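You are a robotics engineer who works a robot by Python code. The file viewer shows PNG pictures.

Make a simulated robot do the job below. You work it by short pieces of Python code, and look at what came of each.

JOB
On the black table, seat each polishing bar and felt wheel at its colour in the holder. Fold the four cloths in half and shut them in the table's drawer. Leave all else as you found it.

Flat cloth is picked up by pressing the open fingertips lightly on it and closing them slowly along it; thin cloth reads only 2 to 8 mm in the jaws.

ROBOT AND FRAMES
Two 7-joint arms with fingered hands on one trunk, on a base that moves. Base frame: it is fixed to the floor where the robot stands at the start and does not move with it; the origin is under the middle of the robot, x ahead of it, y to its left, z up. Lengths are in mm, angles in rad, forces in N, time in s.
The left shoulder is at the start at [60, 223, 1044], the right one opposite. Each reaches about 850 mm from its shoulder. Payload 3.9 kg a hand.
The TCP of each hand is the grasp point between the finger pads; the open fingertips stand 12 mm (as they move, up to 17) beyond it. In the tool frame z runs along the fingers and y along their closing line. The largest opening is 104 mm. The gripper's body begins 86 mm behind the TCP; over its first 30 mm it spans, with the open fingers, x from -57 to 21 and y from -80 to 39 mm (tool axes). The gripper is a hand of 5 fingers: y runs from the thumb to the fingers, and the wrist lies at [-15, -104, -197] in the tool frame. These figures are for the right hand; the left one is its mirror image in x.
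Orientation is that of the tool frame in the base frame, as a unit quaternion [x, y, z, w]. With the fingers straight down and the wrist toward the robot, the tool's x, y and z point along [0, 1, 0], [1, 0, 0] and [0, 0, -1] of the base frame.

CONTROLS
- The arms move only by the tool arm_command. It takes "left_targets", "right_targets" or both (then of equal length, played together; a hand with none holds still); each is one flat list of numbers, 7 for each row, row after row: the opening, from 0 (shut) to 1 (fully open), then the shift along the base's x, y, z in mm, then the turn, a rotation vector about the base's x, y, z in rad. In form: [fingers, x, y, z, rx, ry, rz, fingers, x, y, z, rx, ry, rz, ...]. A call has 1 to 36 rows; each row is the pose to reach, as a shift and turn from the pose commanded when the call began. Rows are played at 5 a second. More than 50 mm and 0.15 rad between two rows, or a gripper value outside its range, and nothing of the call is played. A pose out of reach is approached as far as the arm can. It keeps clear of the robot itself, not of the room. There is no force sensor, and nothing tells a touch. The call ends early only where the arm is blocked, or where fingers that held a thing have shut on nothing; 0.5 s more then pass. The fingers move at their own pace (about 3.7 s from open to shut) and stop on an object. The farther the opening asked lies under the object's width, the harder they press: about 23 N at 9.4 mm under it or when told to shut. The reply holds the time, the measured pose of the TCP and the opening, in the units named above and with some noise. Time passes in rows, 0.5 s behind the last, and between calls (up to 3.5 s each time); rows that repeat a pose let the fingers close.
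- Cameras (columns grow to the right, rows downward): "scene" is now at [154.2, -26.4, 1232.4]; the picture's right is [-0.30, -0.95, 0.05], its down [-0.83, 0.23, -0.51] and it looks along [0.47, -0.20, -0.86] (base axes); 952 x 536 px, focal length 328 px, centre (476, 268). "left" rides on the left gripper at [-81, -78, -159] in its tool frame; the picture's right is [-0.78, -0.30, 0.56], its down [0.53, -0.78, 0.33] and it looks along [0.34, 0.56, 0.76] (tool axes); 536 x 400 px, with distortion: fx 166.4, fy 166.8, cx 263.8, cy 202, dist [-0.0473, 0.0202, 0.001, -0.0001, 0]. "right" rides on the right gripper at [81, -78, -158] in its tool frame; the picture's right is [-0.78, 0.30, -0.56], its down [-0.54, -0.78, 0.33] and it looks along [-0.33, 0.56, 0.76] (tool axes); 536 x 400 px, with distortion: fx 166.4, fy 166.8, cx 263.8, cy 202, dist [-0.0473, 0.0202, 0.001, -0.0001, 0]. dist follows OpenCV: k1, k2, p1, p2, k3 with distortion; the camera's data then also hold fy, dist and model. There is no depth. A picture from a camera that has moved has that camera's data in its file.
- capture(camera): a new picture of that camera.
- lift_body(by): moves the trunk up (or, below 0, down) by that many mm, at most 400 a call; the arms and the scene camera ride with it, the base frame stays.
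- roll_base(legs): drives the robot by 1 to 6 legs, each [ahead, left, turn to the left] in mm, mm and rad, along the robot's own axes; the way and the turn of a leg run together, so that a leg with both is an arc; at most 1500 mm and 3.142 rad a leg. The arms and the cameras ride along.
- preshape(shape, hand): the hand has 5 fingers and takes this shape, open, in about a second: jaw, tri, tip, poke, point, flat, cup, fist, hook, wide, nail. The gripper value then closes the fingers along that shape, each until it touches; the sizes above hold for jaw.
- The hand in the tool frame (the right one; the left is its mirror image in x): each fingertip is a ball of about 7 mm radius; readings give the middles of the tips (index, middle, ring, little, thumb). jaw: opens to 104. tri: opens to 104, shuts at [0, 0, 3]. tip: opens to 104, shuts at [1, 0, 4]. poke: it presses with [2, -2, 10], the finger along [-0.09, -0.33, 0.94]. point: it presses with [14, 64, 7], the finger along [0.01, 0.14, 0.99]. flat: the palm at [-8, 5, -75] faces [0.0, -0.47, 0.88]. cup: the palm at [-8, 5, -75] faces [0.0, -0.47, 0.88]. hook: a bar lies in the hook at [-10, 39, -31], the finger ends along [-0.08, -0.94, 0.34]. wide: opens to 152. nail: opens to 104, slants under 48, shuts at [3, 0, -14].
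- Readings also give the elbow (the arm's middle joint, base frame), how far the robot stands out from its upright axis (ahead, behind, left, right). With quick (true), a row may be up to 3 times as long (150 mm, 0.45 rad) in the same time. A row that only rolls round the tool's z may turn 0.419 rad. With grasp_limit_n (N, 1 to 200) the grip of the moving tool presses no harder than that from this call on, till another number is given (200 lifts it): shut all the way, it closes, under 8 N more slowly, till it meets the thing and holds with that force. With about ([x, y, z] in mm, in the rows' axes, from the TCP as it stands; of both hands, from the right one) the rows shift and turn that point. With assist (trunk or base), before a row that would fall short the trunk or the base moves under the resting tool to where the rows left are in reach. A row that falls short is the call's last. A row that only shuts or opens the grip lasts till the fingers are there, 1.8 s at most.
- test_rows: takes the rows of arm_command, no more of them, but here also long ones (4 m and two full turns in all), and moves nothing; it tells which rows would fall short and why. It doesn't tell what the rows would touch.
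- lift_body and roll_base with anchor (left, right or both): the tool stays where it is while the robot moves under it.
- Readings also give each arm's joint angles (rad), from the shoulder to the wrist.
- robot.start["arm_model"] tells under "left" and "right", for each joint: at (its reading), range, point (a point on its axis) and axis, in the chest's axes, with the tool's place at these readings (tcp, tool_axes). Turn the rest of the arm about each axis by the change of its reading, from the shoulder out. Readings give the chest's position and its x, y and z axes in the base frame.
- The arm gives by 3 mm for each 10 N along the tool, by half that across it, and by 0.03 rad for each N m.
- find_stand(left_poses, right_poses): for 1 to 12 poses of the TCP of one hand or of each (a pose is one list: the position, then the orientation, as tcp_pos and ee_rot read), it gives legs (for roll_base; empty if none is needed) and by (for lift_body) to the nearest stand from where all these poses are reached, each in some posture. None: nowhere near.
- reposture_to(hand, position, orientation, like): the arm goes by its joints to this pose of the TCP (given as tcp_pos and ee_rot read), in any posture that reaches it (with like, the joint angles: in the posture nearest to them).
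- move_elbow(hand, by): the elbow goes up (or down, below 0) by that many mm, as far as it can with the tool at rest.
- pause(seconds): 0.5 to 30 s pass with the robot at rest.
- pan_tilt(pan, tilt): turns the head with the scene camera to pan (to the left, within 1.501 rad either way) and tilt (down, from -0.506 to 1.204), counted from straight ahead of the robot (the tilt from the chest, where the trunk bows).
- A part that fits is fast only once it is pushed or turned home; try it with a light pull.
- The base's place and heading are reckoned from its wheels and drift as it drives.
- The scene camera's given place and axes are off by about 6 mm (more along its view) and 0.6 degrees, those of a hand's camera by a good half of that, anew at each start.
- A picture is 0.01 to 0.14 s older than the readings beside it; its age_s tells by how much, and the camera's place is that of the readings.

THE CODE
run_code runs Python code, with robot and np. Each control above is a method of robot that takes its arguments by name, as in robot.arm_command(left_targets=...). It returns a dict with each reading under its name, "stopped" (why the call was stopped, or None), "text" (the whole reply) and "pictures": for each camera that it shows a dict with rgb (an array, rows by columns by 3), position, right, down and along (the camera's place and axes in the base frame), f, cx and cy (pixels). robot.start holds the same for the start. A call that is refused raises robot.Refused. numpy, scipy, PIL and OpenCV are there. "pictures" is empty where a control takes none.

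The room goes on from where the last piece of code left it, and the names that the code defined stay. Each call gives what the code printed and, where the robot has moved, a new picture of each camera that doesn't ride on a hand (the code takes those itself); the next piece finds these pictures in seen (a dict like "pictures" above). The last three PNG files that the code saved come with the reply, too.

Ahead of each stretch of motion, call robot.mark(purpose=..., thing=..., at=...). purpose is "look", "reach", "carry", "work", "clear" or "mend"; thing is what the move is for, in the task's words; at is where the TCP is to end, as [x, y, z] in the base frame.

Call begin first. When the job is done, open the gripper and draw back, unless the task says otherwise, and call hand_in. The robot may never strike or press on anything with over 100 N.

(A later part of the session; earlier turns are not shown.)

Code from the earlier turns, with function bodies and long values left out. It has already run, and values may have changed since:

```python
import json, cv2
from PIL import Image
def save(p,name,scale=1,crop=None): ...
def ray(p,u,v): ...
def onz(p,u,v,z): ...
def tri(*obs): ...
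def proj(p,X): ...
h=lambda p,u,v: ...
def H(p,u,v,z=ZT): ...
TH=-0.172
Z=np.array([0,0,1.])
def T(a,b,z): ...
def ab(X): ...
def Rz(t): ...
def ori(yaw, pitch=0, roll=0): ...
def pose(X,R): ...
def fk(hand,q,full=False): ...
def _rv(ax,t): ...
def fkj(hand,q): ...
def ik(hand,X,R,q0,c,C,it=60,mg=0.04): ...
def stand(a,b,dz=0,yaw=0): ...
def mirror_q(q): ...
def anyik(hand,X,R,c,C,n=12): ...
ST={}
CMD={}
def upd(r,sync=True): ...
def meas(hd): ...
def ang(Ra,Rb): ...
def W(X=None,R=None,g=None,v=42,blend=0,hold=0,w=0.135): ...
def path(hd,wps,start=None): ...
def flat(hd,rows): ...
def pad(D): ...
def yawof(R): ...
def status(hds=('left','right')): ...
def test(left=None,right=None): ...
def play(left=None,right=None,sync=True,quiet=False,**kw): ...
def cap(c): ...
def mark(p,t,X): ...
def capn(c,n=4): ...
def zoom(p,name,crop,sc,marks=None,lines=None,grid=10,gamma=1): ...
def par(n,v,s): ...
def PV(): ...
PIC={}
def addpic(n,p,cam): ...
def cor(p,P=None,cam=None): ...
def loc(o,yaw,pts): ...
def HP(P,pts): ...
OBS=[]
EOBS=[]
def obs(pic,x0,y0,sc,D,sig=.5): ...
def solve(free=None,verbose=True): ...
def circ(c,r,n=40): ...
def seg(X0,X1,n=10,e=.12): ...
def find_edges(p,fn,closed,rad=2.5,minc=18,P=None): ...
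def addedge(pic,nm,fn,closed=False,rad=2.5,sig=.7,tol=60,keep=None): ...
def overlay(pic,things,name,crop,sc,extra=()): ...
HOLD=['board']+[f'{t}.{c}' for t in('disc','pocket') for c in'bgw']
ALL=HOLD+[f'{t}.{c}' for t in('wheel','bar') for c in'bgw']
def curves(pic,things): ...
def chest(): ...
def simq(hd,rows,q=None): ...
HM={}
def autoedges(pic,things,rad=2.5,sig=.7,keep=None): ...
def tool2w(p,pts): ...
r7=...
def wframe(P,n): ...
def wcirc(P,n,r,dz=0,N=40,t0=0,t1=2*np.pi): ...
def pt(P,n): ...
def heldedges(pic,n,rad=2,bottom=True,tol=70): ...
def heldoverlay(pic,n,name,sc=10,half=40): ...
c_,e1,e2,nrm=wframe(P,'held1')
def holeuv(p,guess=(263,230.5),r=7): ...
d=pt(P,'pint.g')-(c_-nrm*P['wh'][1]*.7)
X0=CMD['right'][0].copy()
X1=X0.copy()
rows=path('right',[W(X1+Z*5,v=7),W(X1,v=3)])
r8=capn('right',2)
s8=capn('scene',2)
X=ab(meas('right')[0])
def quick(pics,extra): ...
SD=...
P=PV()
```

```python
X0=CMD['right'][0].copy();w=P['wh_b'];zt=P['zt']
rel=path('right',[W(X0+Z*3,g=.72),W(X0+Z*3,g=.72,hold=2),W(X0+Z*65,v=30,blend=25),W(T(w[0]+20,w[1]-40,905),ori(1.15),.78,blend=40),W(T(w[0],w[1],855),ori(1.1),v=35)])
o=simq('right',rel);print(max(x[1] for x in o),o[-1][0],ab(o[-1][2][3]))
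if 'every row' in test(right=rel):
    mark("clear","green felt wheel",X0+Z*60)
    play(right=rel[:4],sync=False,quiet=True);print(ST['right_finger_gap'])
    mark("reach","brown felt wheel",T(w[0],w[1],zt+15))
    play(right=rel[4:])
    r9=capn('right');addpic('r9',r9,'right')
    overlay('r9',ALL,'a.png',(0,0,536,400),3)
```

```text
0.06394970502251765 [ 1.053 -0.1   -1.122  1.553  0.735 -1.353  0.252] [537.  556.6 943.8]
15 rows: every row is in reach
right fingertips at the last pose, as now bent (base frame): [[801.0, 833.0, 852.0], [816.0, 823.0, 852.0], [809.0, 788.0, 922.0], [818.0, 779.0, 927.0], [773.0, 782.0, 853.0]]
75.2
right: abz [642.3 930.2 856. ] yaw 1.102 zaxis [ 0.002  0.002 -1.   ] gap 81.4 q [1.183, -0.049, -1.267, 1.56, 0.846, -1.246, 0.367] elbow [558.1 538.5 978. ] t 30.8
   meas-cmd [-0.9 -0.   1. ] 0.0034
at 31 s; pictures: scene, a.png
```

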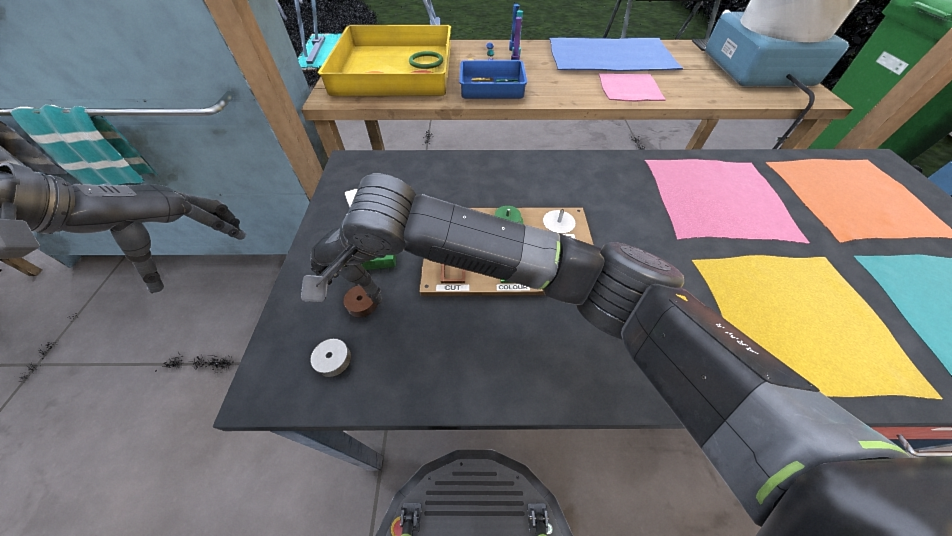

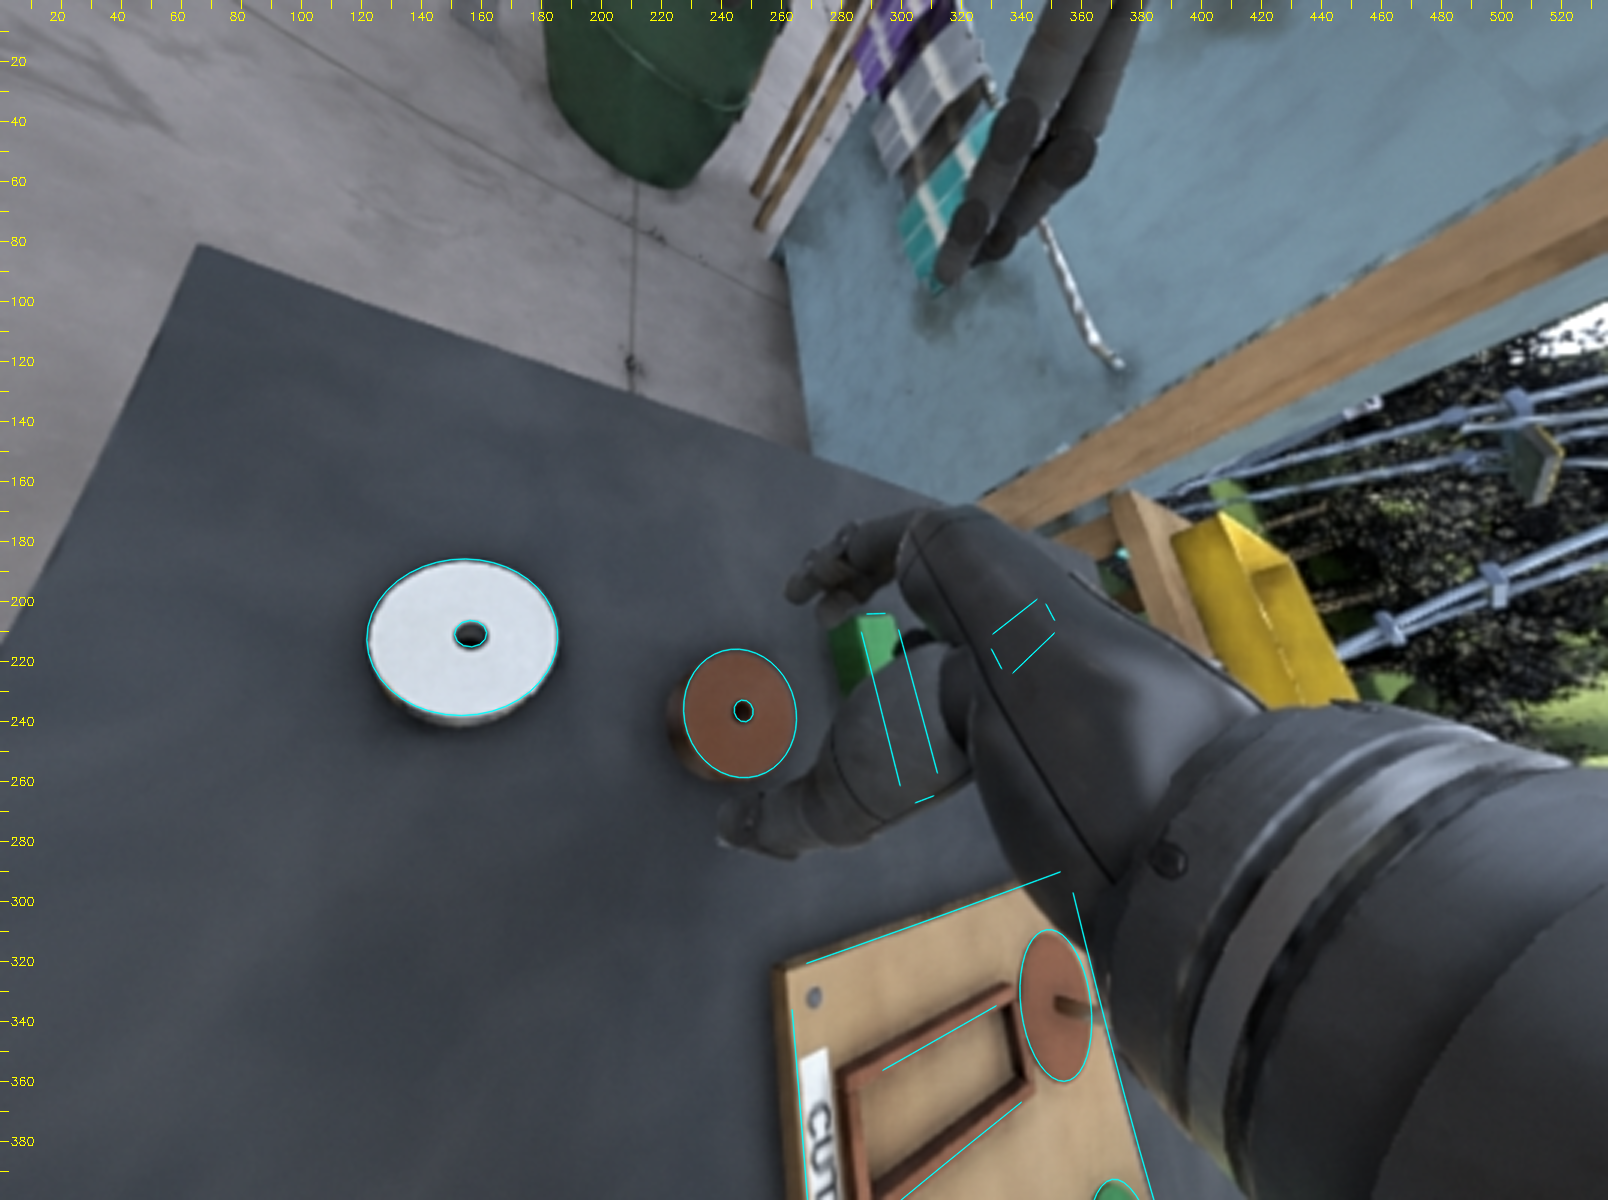

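```python
autoedges('r9',['wheel.w','wheel.b','disc.b','board'],2);obs('r9',0,0,3,{'screw.NL':(814,997)});solve(verbose=False);P=PV()
def pickwheel(c,yaw,yp,name):
    P=PV();w=P['wh_'+c];zt=P['zt'];X=T(w[0],w[1],zt+14.5)-0.3*ori(yaw)[:,1]
    rows=path('right',[W(X+Z*10,ori(yaw),.72,v=25),W(X,v=12),W(g=0.37,hold=1)])
    play(right=rows,grasp_limit_n=13)
    if not 38<ST['right_finger_gap']<58: print('gap?');return False
    X0=CMD['right'][0];pn=pt(P,'pint.'+c);u=pn-X0;u[2]=0;u/=np.linalg.norm(u)
    rows=path('right',[W(X0+Z*80+u*10,blend=40,v=35),W(pn+Z*50-u*30,ori(yp),blend=30),W(pn+Z*26,v=20)])
    if 'every row' not in test(right=rows): return False
    mark("carry",name,pt(P,'pinb.'+c)+Z*16);play(right=rows);return True
def measwheel(c,tag,things):
    pr_=capn('right');ps=capn('scene');addpic('r'+tag,pr_,'right');addpic('s'+tag,ps,'scene');n='held'+tag
    X=ab(meas('right')[0]);par(n,[X[0],X[1],X[2]+4,0,0],[4,4,1.2,.05,.05])
    uv=holeuv(pr_);OBS.append(('r'+tag,n,uv,.4));print('hole px',uv)
    quick(['r'+tag,'s'+tag],[n])
    for it in range(2):
        autoedges('r'+tag,things,2);autoedges('s'+tag,things,1.5);heldedges('r'+tag,n);heldedges('s'+tag,n,1.5)
        SD=quick(['r'+tag,'s'+tag],[n,'hold','c_right','c_scene'])
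    P=PV();c_,e1,e2,nrm=wframe(P,n)
    print('held',P[n].round(3),'bottom',ab(c_-nrm*P['wh'][1]),'pin top',ab(pt(P,'pint.'+c)),'tcp',X,'pic offs',P['p_r'+tag].round(3),P['p_s'+tag].round(3))
    Image.fromarray(np.hstack([heldoverlay('r'+tag,n,None,10,40),heldoverlay('s'+tag,n,None,16,25)])).save('a.png')
    d=pt(P,'pint.'+c)-(c_-nrm*P['wh'][1]*.7);d[2]=0;print('shift',ab(d));return d,uv
if pickwheel('b',1.1,1.1,'brown felt wheel'):
    d,uv0=measwheel('b','10',[h_ for h_ in HOLD if h_!='disc.g'])
```

```text
right: abz [642.6 929.8 815.6] yaw 1.102 zaxis [ 0.  0. -1.] gap 41.8 q [1.218, -0.017, -1.421, 1.524, 0.869, -1.093, 0.428] elbow [562.7 529.1 986. ] t 33.5
   meas-cmd [-0.5 -0.1 -0.5] 0.0018
9 rows: every row is in reach
right fingertips at the last pose, as now bent (base frame): [[965.0, 642.0, 871.0], [979.0, 631.0, 871.0], [972.0, 594.0, 936.0], [980.0, 587.0, 942.0], [937.0, 589.0, 871.0]]
right: abz [836.8 770.  874.9] yaw 1.102 zaxis [ 0.     0.002 -1.   ] gap 42.1 q [1.36, 0.173, -1.152, 1.07, 1.337, -1.114, -0.333] elbow [ 580.   465.1 1033. ] t 35.9
   meas-cmd [0.7 0.4 0.6] 0.0027
hole px [263.979 231.979]
held [837.745 768.502 879.167   0.015   0.013] bottom [837.4 768.3 859.6] pin top [836.  769.6 848.3] tcp [836.8 770.  874.9] pic offs [ 0.112 -0.04   0.249 -0.     0.     0.   ] [-0.072 -0.035 -0.005 -0.    -0.     0.001]
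shift [-1.5  1.3  0. ]
at 36 s; pictures: scene, a.png
```

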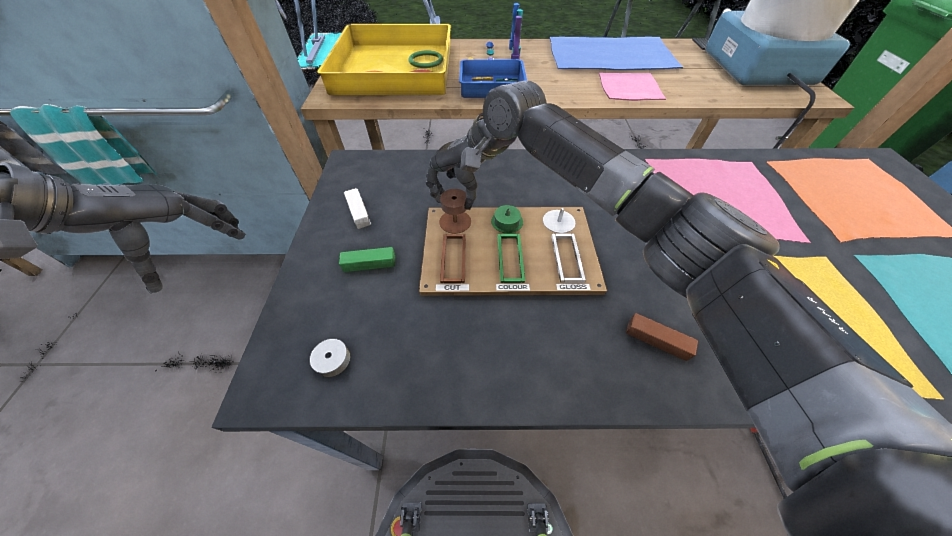

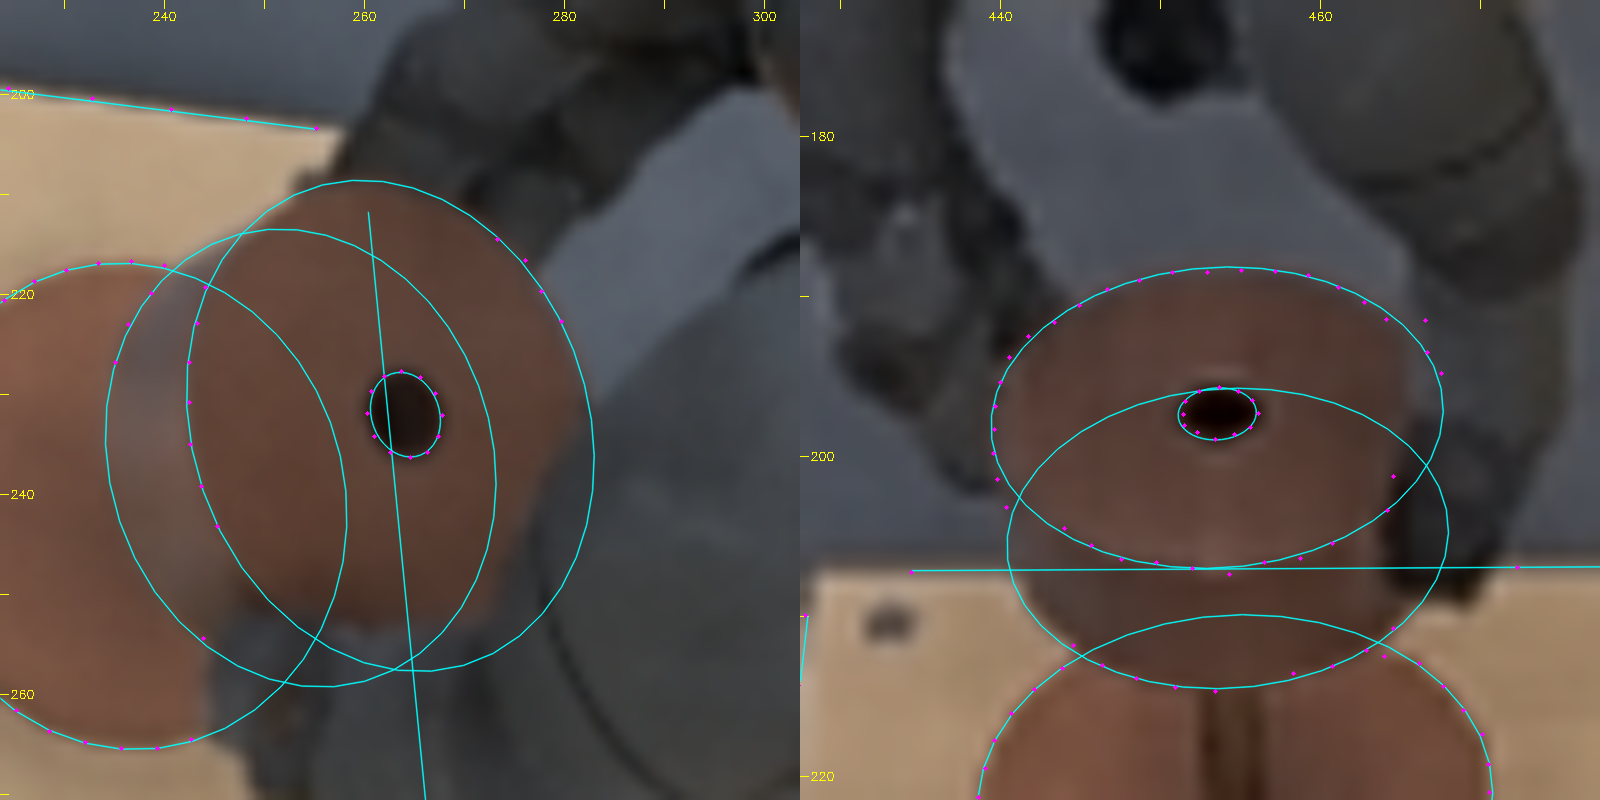

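```python
def seatwheel(d,uv0,n):
    P=PV();X0=meas('right')[0];CMD['right']=(X0,CMD['right'][1]);dz=P[n][2]-835.4
    play(right=path('right',[W(X0+d-Z*6,v=4),W(X0+d-Z*21,v=5)]),sync=False)
    uv=holeuv(capn('right',2));print('hole moved px',uv-uv0)
    ok=np.linalg.norm(uv-uv0)<1.2 and meas('right')[0][2]-CMD['right'][0][2]<2
    if ok: play(right=path('right',[W(X0+d-Z*(dz-3),v=8),W(X0+d-Z*(dz+2.5),v=3)]),sync=False)
    a_=capn('right',2);b_=capn('scene',2);u,v=proj(cor(b_),meas('right')[0])[0]
    Image.fromarray(np.hstack([zoom(a_,None,(220,190,300,270),10),zoom(b_,None,(int(u)-25,int(v)-25,int(u)+25,int(v)+25),16)])).save('a.png');return ok
print(seatwheel(d,uv0,'held10'))
```

```text
right: abz [835.1 771.  853.2] yaw 1.102 zaxis [ 0.002  0.002 -1.   ] gap 42.1 q [1.323, 0.171, -1.161, 1.065, 1.318, -1.082, -0.344] elbow [ 576.8  465.6 1021. ] t 37.4
   meas-cmd [-0.2 -0.3 -0.7] 0.0034
hole moved px [ 0.245 -0.033]
right: abz [835.7 771.1 830.6] yaw 1.100 zaxis [ 0.002  0.002 -1.   ] gap 42.8 q [1.3, 0.164, -1.192, 1.033, 1.328, -1.03, -0.37] elbow [ 574.3  468.2 1014. ] t 38.8
   meas-cmd [ 0.4 -0.1  2. ] 0.0028
True
at 39 s; pictures: scene, a.png
```

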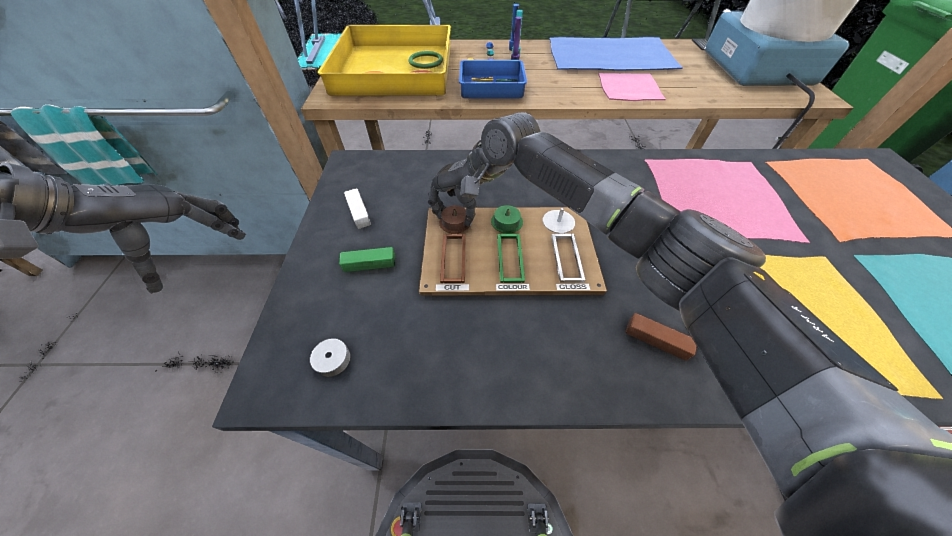

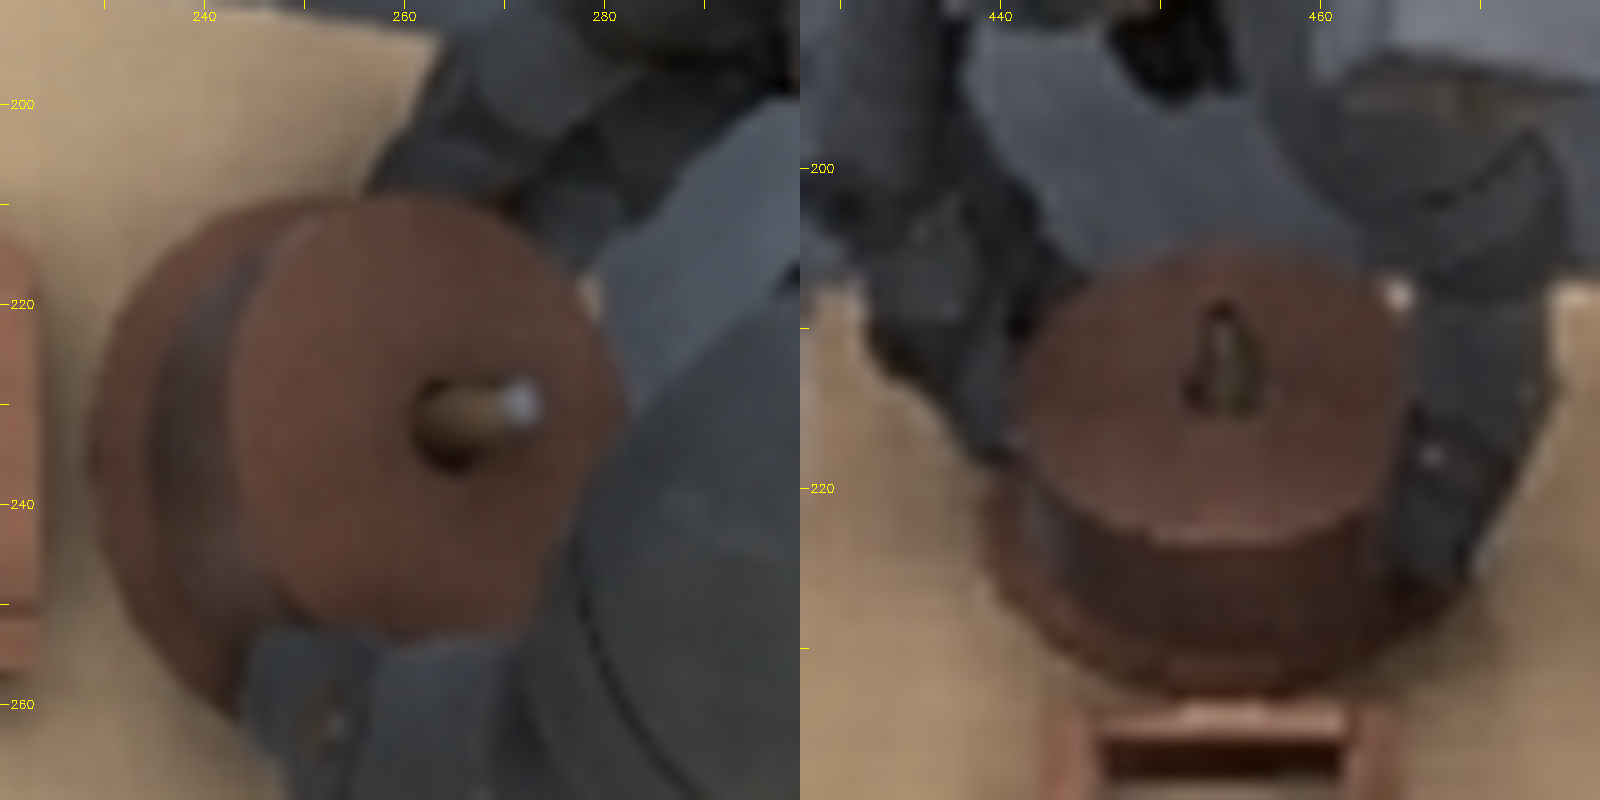

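```python
P=PV();X0=CMD['right'][0].copy();w=P['wh_w'];zt=P['zt']
rel=path('right',[W(X0+Z*2,g=.72),W(X0+Z*2,g=.72,hold=2),W(X0+Z*65,v=30,blend=25),W(T(w[0]+40,w[1]-30,900),ori(1.3),.76,blend=40),W(T(w[0],w[1],850),ori(1.3),v=35)])
if 'every row' in test(right=rel):
    mark("clear","brown felt wheel",X0+Z*60)
    play(right=rel[:4],sync=False,quiet=True);print(ST['right_finger_gap'])
    mark("reach","white felt wheel",T(w[0],w[1],zt+15))
    r=play(right=rel[4:])
    if not r['stopped'] and pickwheel('w',1.3,1.3,'white felt wheel'):
        d,uv0=measwheel('w','11',[h_ for h_ in HOLD if h_ not in('disc.g','disc.b')])
```

```text
15 rows: every row is in reach
right fingertips at the last pose, as now bent (base frame): [[697.0, 876.0, 846.0], [713.0, 868.0, 846.0], [714.0, 833.0, 915.0], [724.0, 827.0, 920.0], [679.0, 819.0, 846.0]]
74.2
right: abz [538.  954.4 850. ] yaw 1.295 zaxis [ 0.002  0.008 -1.   ] gap 79.2 q [1.347, -0.075, -1.543, 1.751, 0.932, -1.107, 0.579] elbow [ 575.8  547.6 1022. ] t 43.1
   meas-cmd [-0.4 -0.9  0. ] 0.0096
right: abz [538.1 955.5 815.6] yaw 1.305 zaxis [ 0.002 -0.    -1.   ] gap 43.6 q [1.292, -0.077, -1.592, 1.709, 0.887, -1.058, 0.553] elbow [ 568.5  548.4 1004. ] t 45.5
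   meas-cmd [-0.2  0.5 -0.5] 0.0056
15 rows: every row is in reach
right fingertips at the last pose, as now bent (base frame): [[925.0, 427.0, 870.0], [940.0, 419.0, 870.0], [940.0, 380.0, 937.0], [950.0, 376.0, 942.0], [907.0, 369.0, 871.0]]
right: abz [838.9 549.2 874.6] yaw 1.307 zaxis [-0.    -0.004 -1.   ] gap 43.6 q [1.407, 0.59, -1.23, 1.061, 1.801, -1.237, -0.948] elbow [ 541.4  336.6 1057. ] t 49.1
   meas-cmd [0.6 0.2 0.3] 0.0082
hole px [263.753 229.693]
held [839.686 549.96  878.647   0.008  -0.001] bottom [839.5 550.  859.1] pin top [838.3 549.  848.3] tcp [838.9 549.2 874.6] pic offs [ 0.065  0.67  -0.336  0.001  0.     0.002] [ 0.    -0.049  0.108  0.     0.    -0.   ]
shift [-1.3 -1.   0. ]
at 49 s; pictures: scene, a.png
```

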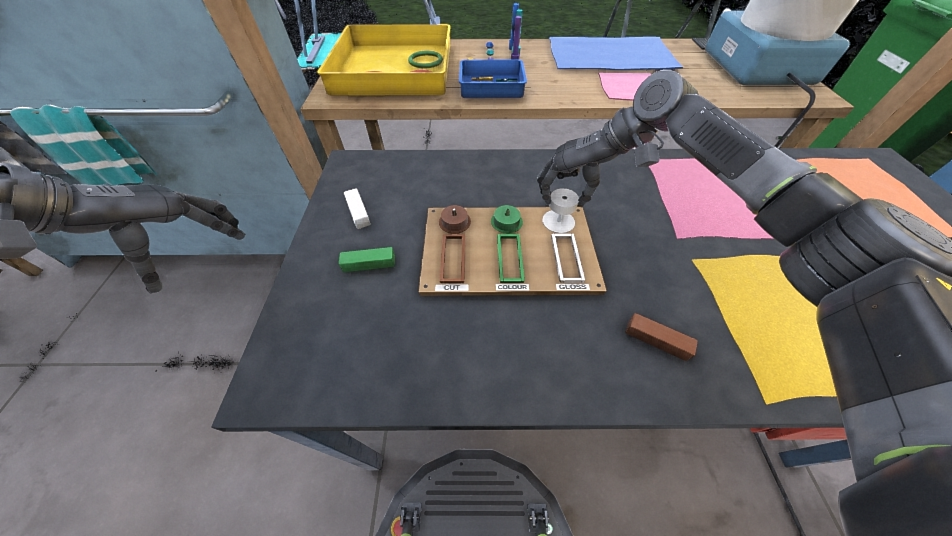

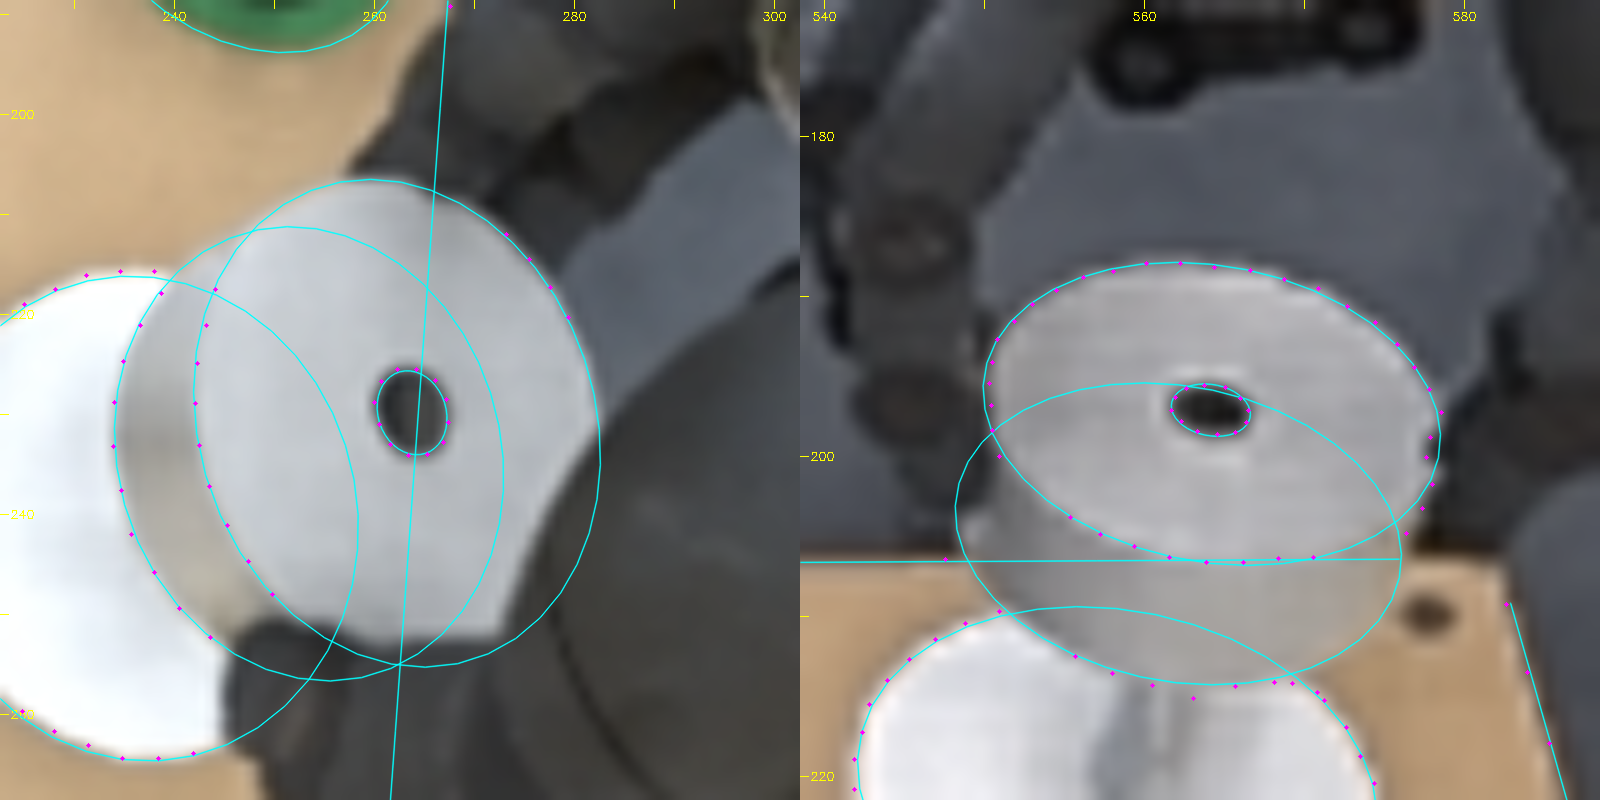

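```python
print(seatwheel(d,uv0,'held11'))
```

```text
right: abz [837.9 547.5 853.2] yaw 1.305 zaxis [ 0.002 -0.006 -1.   ] gap 43.6 q [1.37, 0.588, -1.227, 1.052, 1.791, -1.21, -0.972] elbow [ 539.2  337.3 1047. ] t 50.5
   meas-cmd [ 0.2 -0.7 -0.4] 0.0034
hole moved px [0.049 0.032]
right: abz [837.5 547.8 831. ] yaw 1.305 zaxis [ 0.004 -0.004 -1.   ] gap 43.6 q [1.33, 0.578, -1.222, 1.031, 1.782, -1.182, -1.004] elbow [ 537.7  340.1 1036. ] t 51.8
   meas-cmd [-0.1 -0.4  2.1] 0.0045
True
at 52 s; pictures: scene, a.png
```

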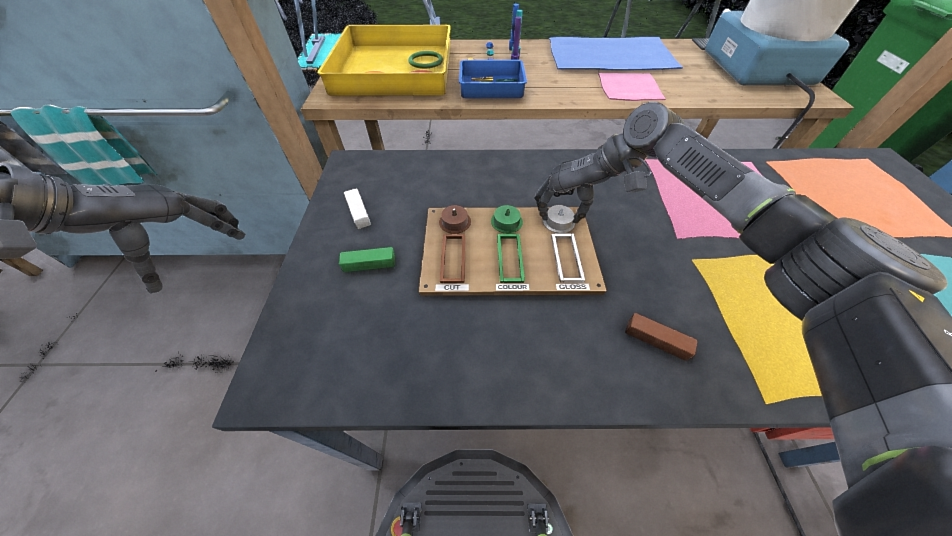

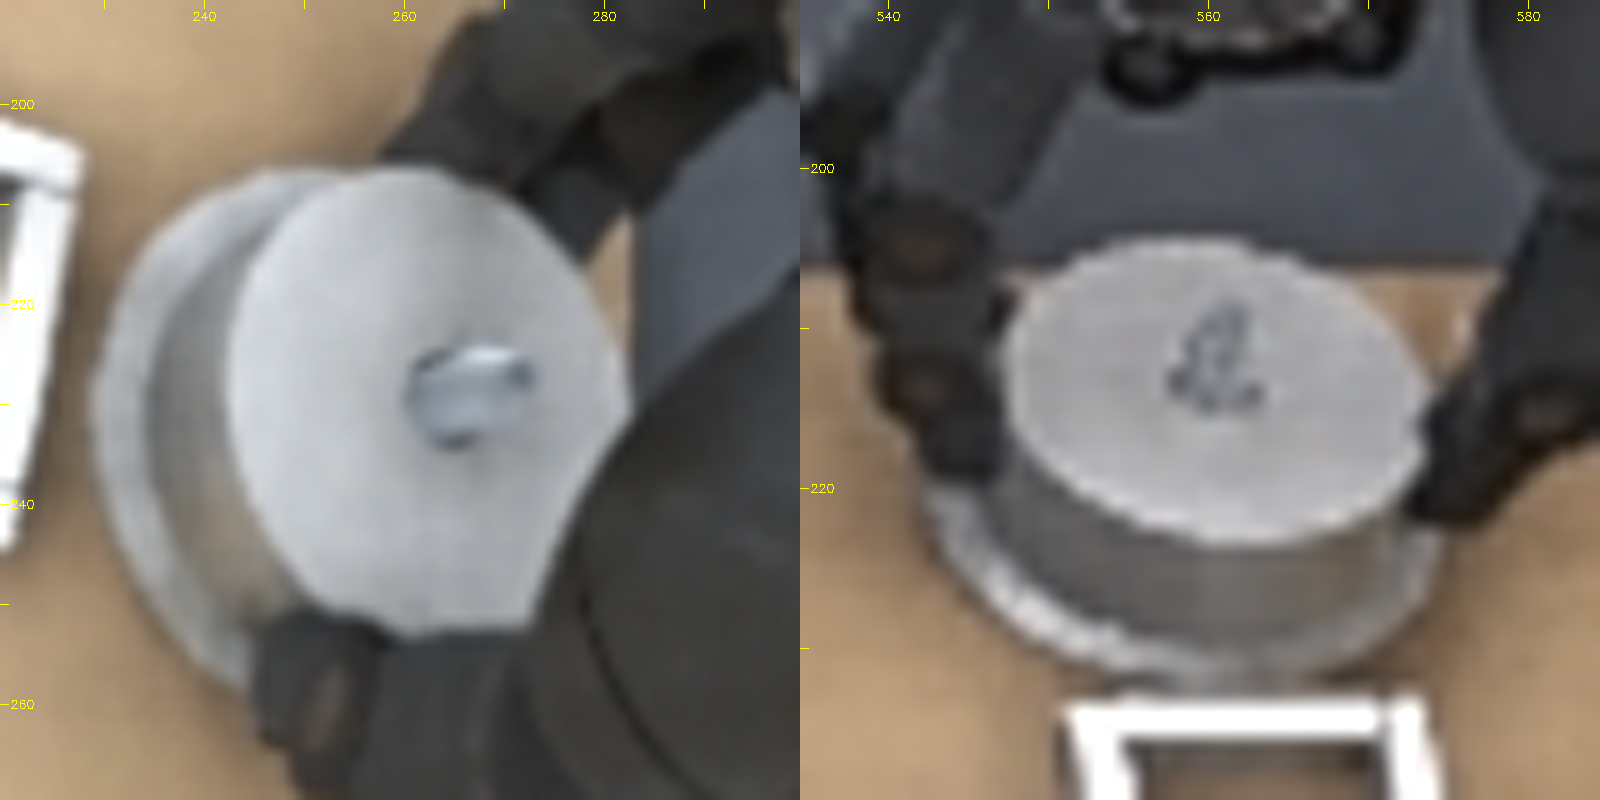

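```python
P=PV();X0=CMD['right'][0].copy();bb=P['bar_b'];zt=P['zt'];yb=bb[2]+np.pi/2;pk=pt(P,'pkc.b')
rel=path('right',[W(X0+Z*2,g=.72),W(X0+Z*2,g=.72,hold=2),W(X0+Z*65,v=30,blend=25),W(T(bb[0]+30,bb[1]+10,890),ori(yb-.1),.52,blend=40),W(T(bb[0],bb[1],850),ori(yb),v=35)])
more=path('right',[W(T(bb[0],bb[1],823)),W(T(bb[0],bb[1],890),blend=30),W(pk+Z*75,ori(np.pi/2+P['hold'][2])),W(pk+Z*20)],start=rel[-1])
t=test(right=rel+more);o=simq('right',rel+more);print([x[0].round(2) for x in o[len(rel)::6]])
if 'every row' in t:
    mark("clear","white felt wheel",X0+Z*60)
    play(right=rel[:4],sync=False,quiet=True);print(ST['right_finger_gap'])
    mark("reach","brown polishing bar",T(bb[0],bb[1],823))
    r=play(right=rel[4:])
    p=capn('right');addpic('r12',p,'right');overlay('r12',['bar.b','board'],'a.png',(100,100,400,400),4)
```

```text
31 rows: every row is in reach
right fingertips at the last pose, as now bent (base frame): [[853.0, 661.0, 830.0], [870.0, 657.0, 830.0], [881.0, 622.0, 900.0], [892.0, 619.0, 905.0], [852.0, 600.0, 831.0]]
[array([ 1.16,  1.09, -1.23,  1.74,  1.92, -1.77, -1.97]), array([ 1.32,  0.75, -1.2 ,  1.65,  1.96, -1.52, -1.25]), array([ 1.37,  0.32, -1.32,  1.35,  1.65, -1.13, -0.66])]
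75.2
right: abz [574.5 419.7 850.2] yaw 2.618 zaxis [-0.002 -0.001 -1.   ] gap 53.3 q [1.21, 1.107, -1.22, 1.766, 1.972, -1.808, -1.92] elbow [ 416.7  218.6 1056. ] t 56.7
   meas-cmd [-0.4 -0.6  0.2] 0.0041
at 57 s; pictures: scene, a.png
```

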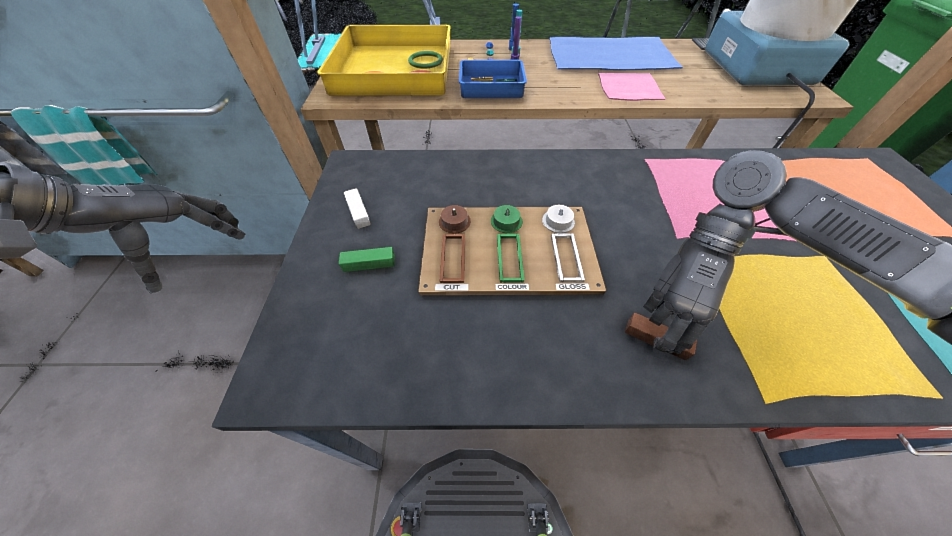

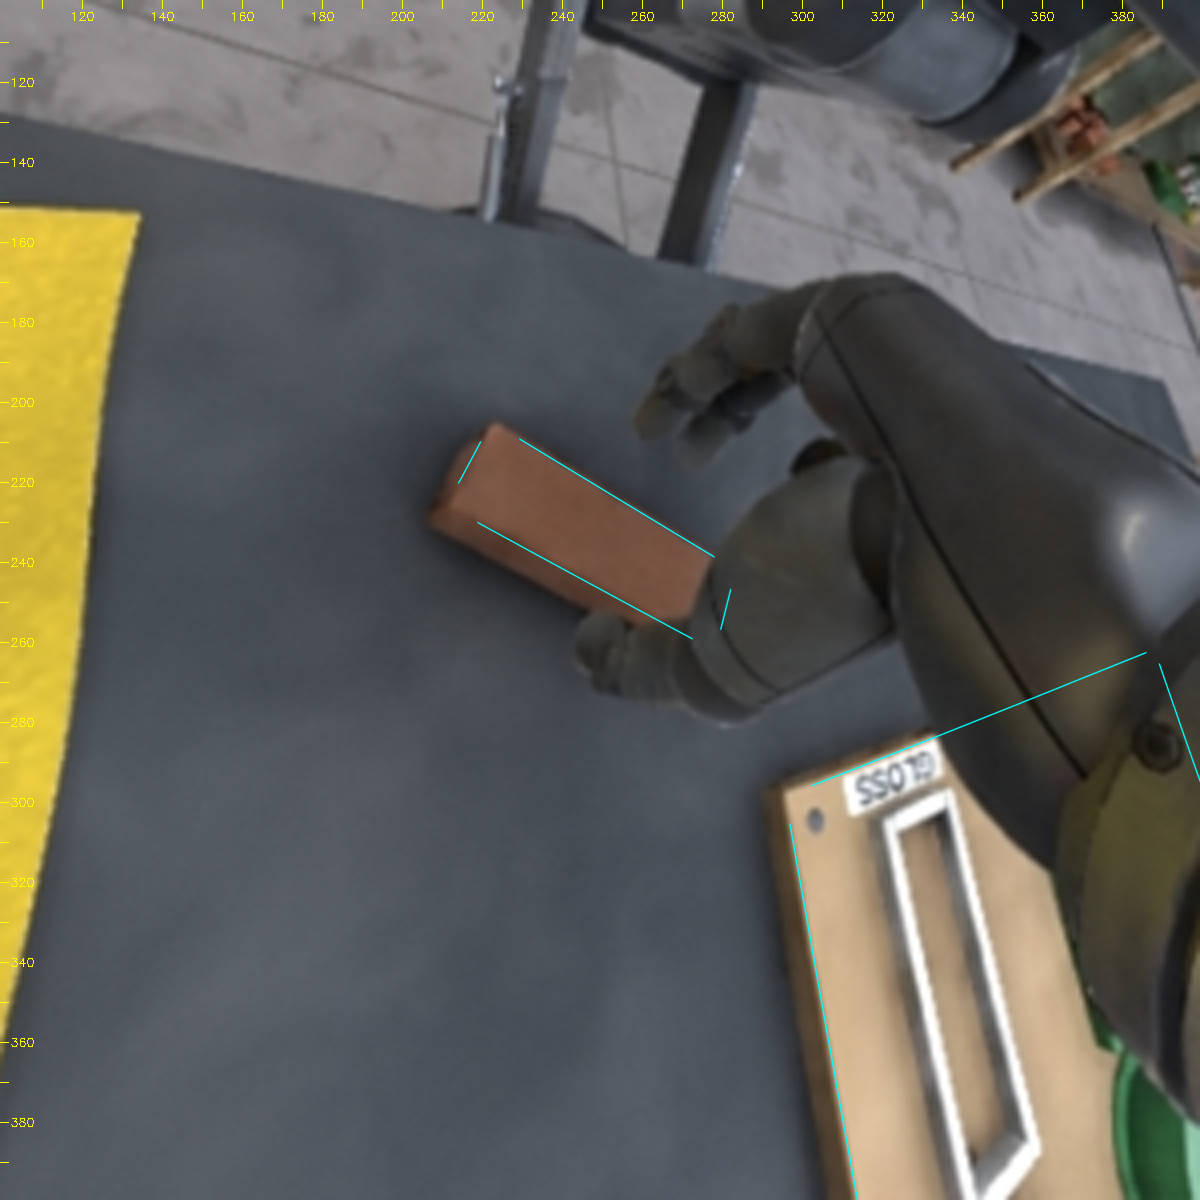

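```python
def bframe(P,n):
    v=P[n];return T(*v[:3]),Rz(TH+v[3])@cv2.Rodrigues(np.array([v[4],v[5],0.]))[0]
def bpt(P,n,i,j,k=0): c,R=bframe(P,n);return c+R@np.array([i*P['bar'][0],j*P['bar'][1],-k*P['bar'][2]])
def pickbar(hd,c,yaw,yp,name,via=None):
    P=PV();bb=P['bar_'+c];zt=P['zt'];X=T(bb[0],bb[1],zt+21)
    play(**{hd:path(hd,[W(X+Z*10,ori(yaw),v=20),W(X,v=12),W(g=0.12,hold=1)])},grasp_limit_n=15)
    print(ST[hd+'_fingertips'])
    if not 20<ST[hd+'_finger_gap']<33: print('gap?');return False
    X0=CMD[hd][0];pk=pt(P,'pkc.'+c);u=pk-X0;u[2]=0;u/=np.linalg.norm(u)
    rows=path(hd,[W(X0+Z*80+u*10,blend=40,v=35)]+(via or [])+[W(pk+Z*75-u*15,ori(yp),blend=25),W(pk+Z*37,v=20)])
    if 'every row' not in test(**{hd:rows}): return False
    mark("carry",name,pk+Z*21);r=play(**{hd:rows});return not r['stopped']
def baredges(pic,n,rad):
    P=PV();cam=PIC[pic]['cam'];o=cor(PIC[pic])['position'];c,R=bframe(P,n);ol=R.T@(o-c)
    kp=(lambda uv,cols:HM[cam][np.clip(uv[:,1].round().astype(int),0,399),np.clip(uv[:,0].round().astype(int),0,535)]==0) if cam in HM else None
    E=[((1,1,0),(-1,1,0),14),((1,-1,0),(-1,-1,0),14),((1,1,0),(1,-1,0),5),((-1,1,0),(-1,-1,0),5)]
    if abs(ol[0])>70: s=np.sign(ol[0]);E.append(((s,1,1),(s,-1,1),5))
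    if abs(ol[1])>45: s=np.sign(ol[1]);E.append(((1,s,1),(-1,s,1),14))
    return [addedge(pic,n+str((p0,p1)),lambda P,p0=p0,p1=p1,N=N:seg(bpt(P,n,*p0),bpt(P,n,*p1),N,.06 if N>5 else .2),False,rad,.8,45,kp) for p0,p1,N in E]
def barover(pic,n,c,sc,half):
    P=PV();uv=proj(cor(PIC[pic]),bframe(P,n)[0])[0];q=[(1,1),(1,-1),(-1,-1),(-1,1),(1,1)]
    ex=[np.array([bpt(P,n,i,j,k) for i,j in q]) for k in(0,1)]
    return overlay(pic,HOLD,None,(int(uv[0]-half),int(uv[1]-half),int(uv[0]+half),int(uv[1]+half)),sc,extra=ex)
def measbar(hd,c,tag,things):
    k=hd[0];addpic(k+tag,capn(hd),hd);addpic('s'+tag,capn('scene'),'scene');n='hbar'+tag
    X=ab(meas(hd)[0]);y=yawof(meas(hd)[1]);y=y-np.sign(y)*np.pi/2
    par(n,[X[0],X[1],X[2]+4.8,y,0,0],[3,3,1,.04,.04,.04])
    for it,rad in enumerate((3,2,2)):
        autoedges(k+tag,things,rad);autoedges('s'+tag,things,1.5);baredges(k+tag,n,rad);baredges('s'+tag,n,1.5)
        SD=quick([k+tag,'s'+tag],[n,'hold','c_'+hd,'c_scene'])
    P=PV();cb=bpt(P,n,0,0,1);pk=pt(P,'pkc.'+c)
    print('held',P[n].round(3),'bottom',ab(cb),'pocket',ab(pk),round(P['hold'][2],3),'tcp',X,'offs',P['p_'+k+tag].round(3))
    Image.fromarray(np.hstack([barover(k+tag,n,c,6,70),barover('s'+tag,n,c,12,35)])).save('a.png')
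    d=pk-cb;print('shift',ab(d),'turn',round(P['hold'][2]-P[n][3],3));return d,P['hold'][2]-P[n][3]
if pickbar('right','b',yb,np.pi/2+P['hold'][2],'brown polishing bar'):
    d,dy=measbar('right','b','13',['board','pocket.g','pocket.w'])
```

```text
right: abz [575.5 420.6 821.8] yaw 2.618 zaxis [-0.002 -0.001 -1.   ] gap 23.8 q [1.159, 1.089, -1.236, 1.74, 1.927, -1.765, -1.958] elbow [ 417.2  221.7 1046. ] t 59.2
   meas-cmd [ 0.5  0.2 -0.8] 0.0041
[[9.1, 17.5, 4.4], [-9.0, 18.2, 3.7], [-24.4, -7.2, -63.1], [-35.9, -7.5, -67.8], [0.2, -21.3, 2.9]]
13 rows: every row is in reach
right fingertips at the last pose, as now bent (base frame): [[851.0, 651.0, 848.0], [869.0, 648.0, 848.0], [880.0, 620.0, 915.0], [891.0, 618.0, 920.0], [853.0, 611.0, 849.0]]
right: abz [736.2 768.2 851.2] yaw 1.577 zaxis [ 0.002 -0.002 -1.   ] gap 23.8 q [1.363, 0.321, -1.333, 1.361, 1.642, -1.112, -0.654] elbow [ 570.7  418.9 1033. ] t 63.0
   meas-cmd [-0.1 -0.3 -0. ] 0.0053
held [735.946 768.899 856.375   0.025  -0.003  -0.001] bottom [736.  768.8 830.4] pocket [736.3 768.6 814.2] 0.01 tcp [736.2 768.2 851.2] offs [ 0.333  0.248  0.444  0.     0.001 -0.   ]
shift [  0.3  -0.2 -16.1] turn -0.015
at 63 s; pictures: scene, a.png
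```

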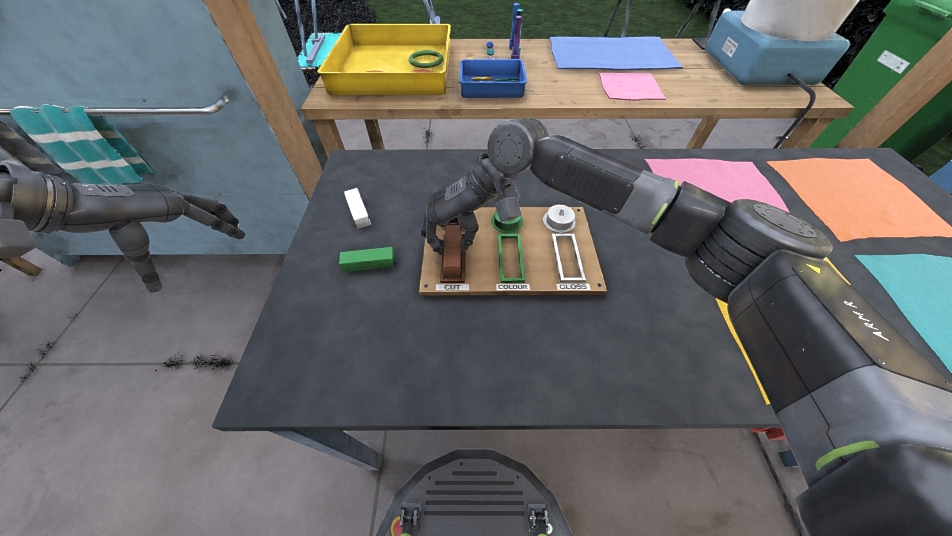

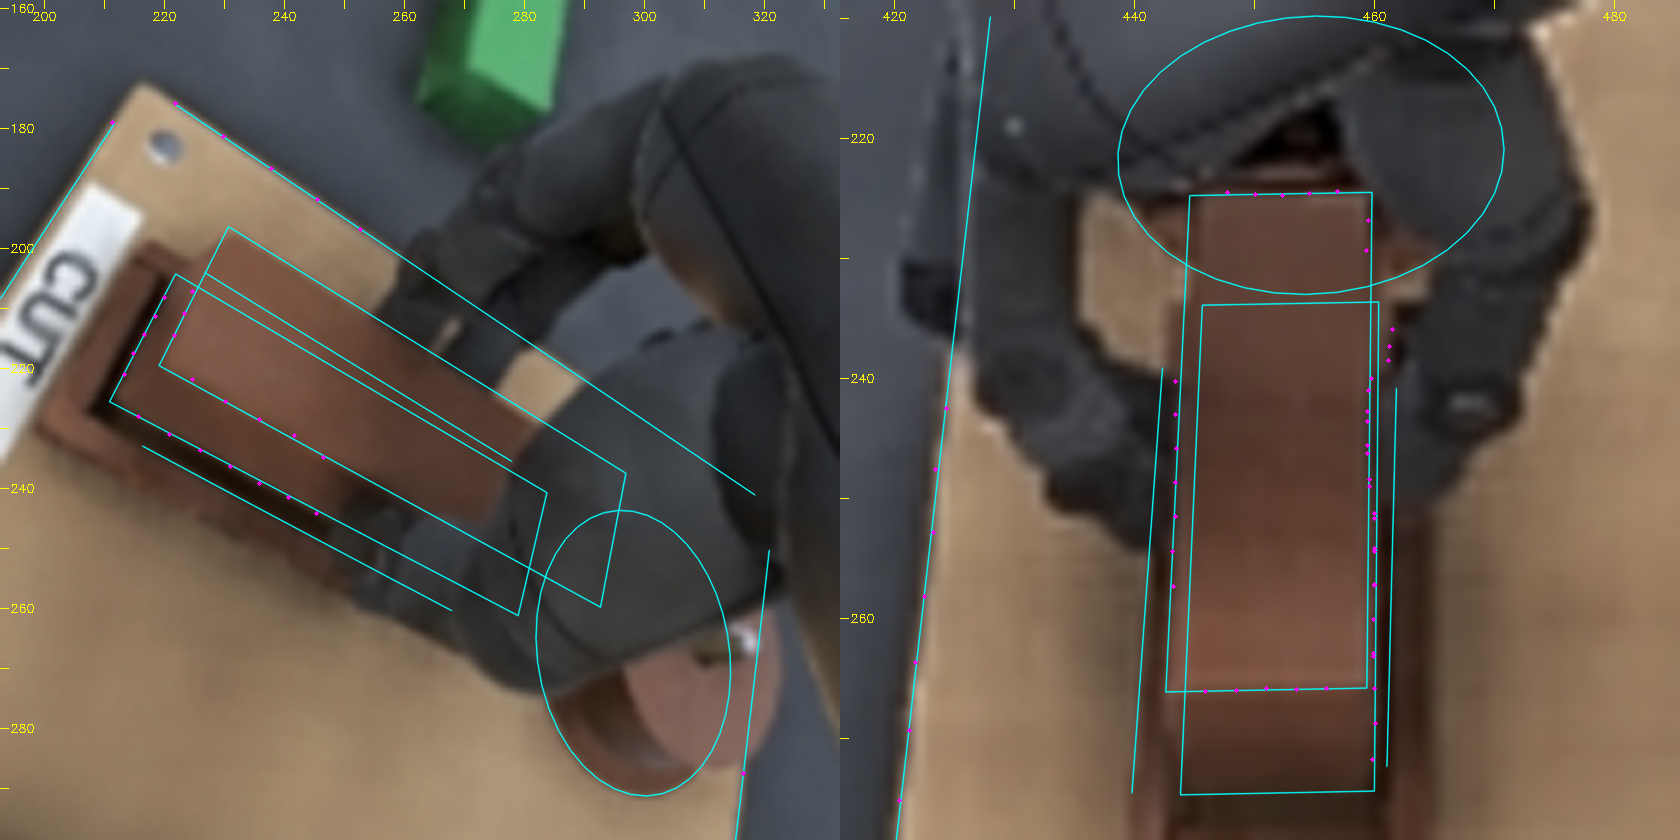

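```python
def seatbar(hd,d,dy):
    X0,R=meas(hd);CMD[hd]=(X0,CMD[hd][1]);R1=Rz(dy)@CMD[hd][1];l=np.array([d[0],d[1],0])
    play(**{hd:path(hd,[W(X0+l-Z*5,R1,v=4),W(X0+d-Z*1.5,v=4)])},sync=False);print(ST[hd+'_fingertips'])
    a_=capn(hd,2);b_=capn('scene',2);u,v=proj(cor(b_),meas(hd)[0])[0]
    Image.fromarray(np.hstack([zoom(a_,None,(190,160,330,300),6),zoom(b_,None,(int(u)-35,int(v)-30,int(u)+35,int(v)+40),12)])).save('a.png')
seatbar('right',d,dy*.8)
```

```text
right: abz [736.6 768.1 835.3] yaw 1.569 zaxis [ 0.    -0.002 -1.   ] gap 23.8 q [1.335, 0.318, -1.34, 1.349, 1.625, -1.089, -0.663] elbow [ 568.6  419.5 1024. ] t 64.4
   meas-cmd [0.1 0.1 1.7] 0.0021
[[9.1, 17.5, 4.4], [-8.5, 18.7, 4.0], [-25.3, -4.7, -65.2], [-37.0, -5.3, -71.3], [0.2, -21.3, 2.9]]
at 64 s; pictures: scene, a.png
```

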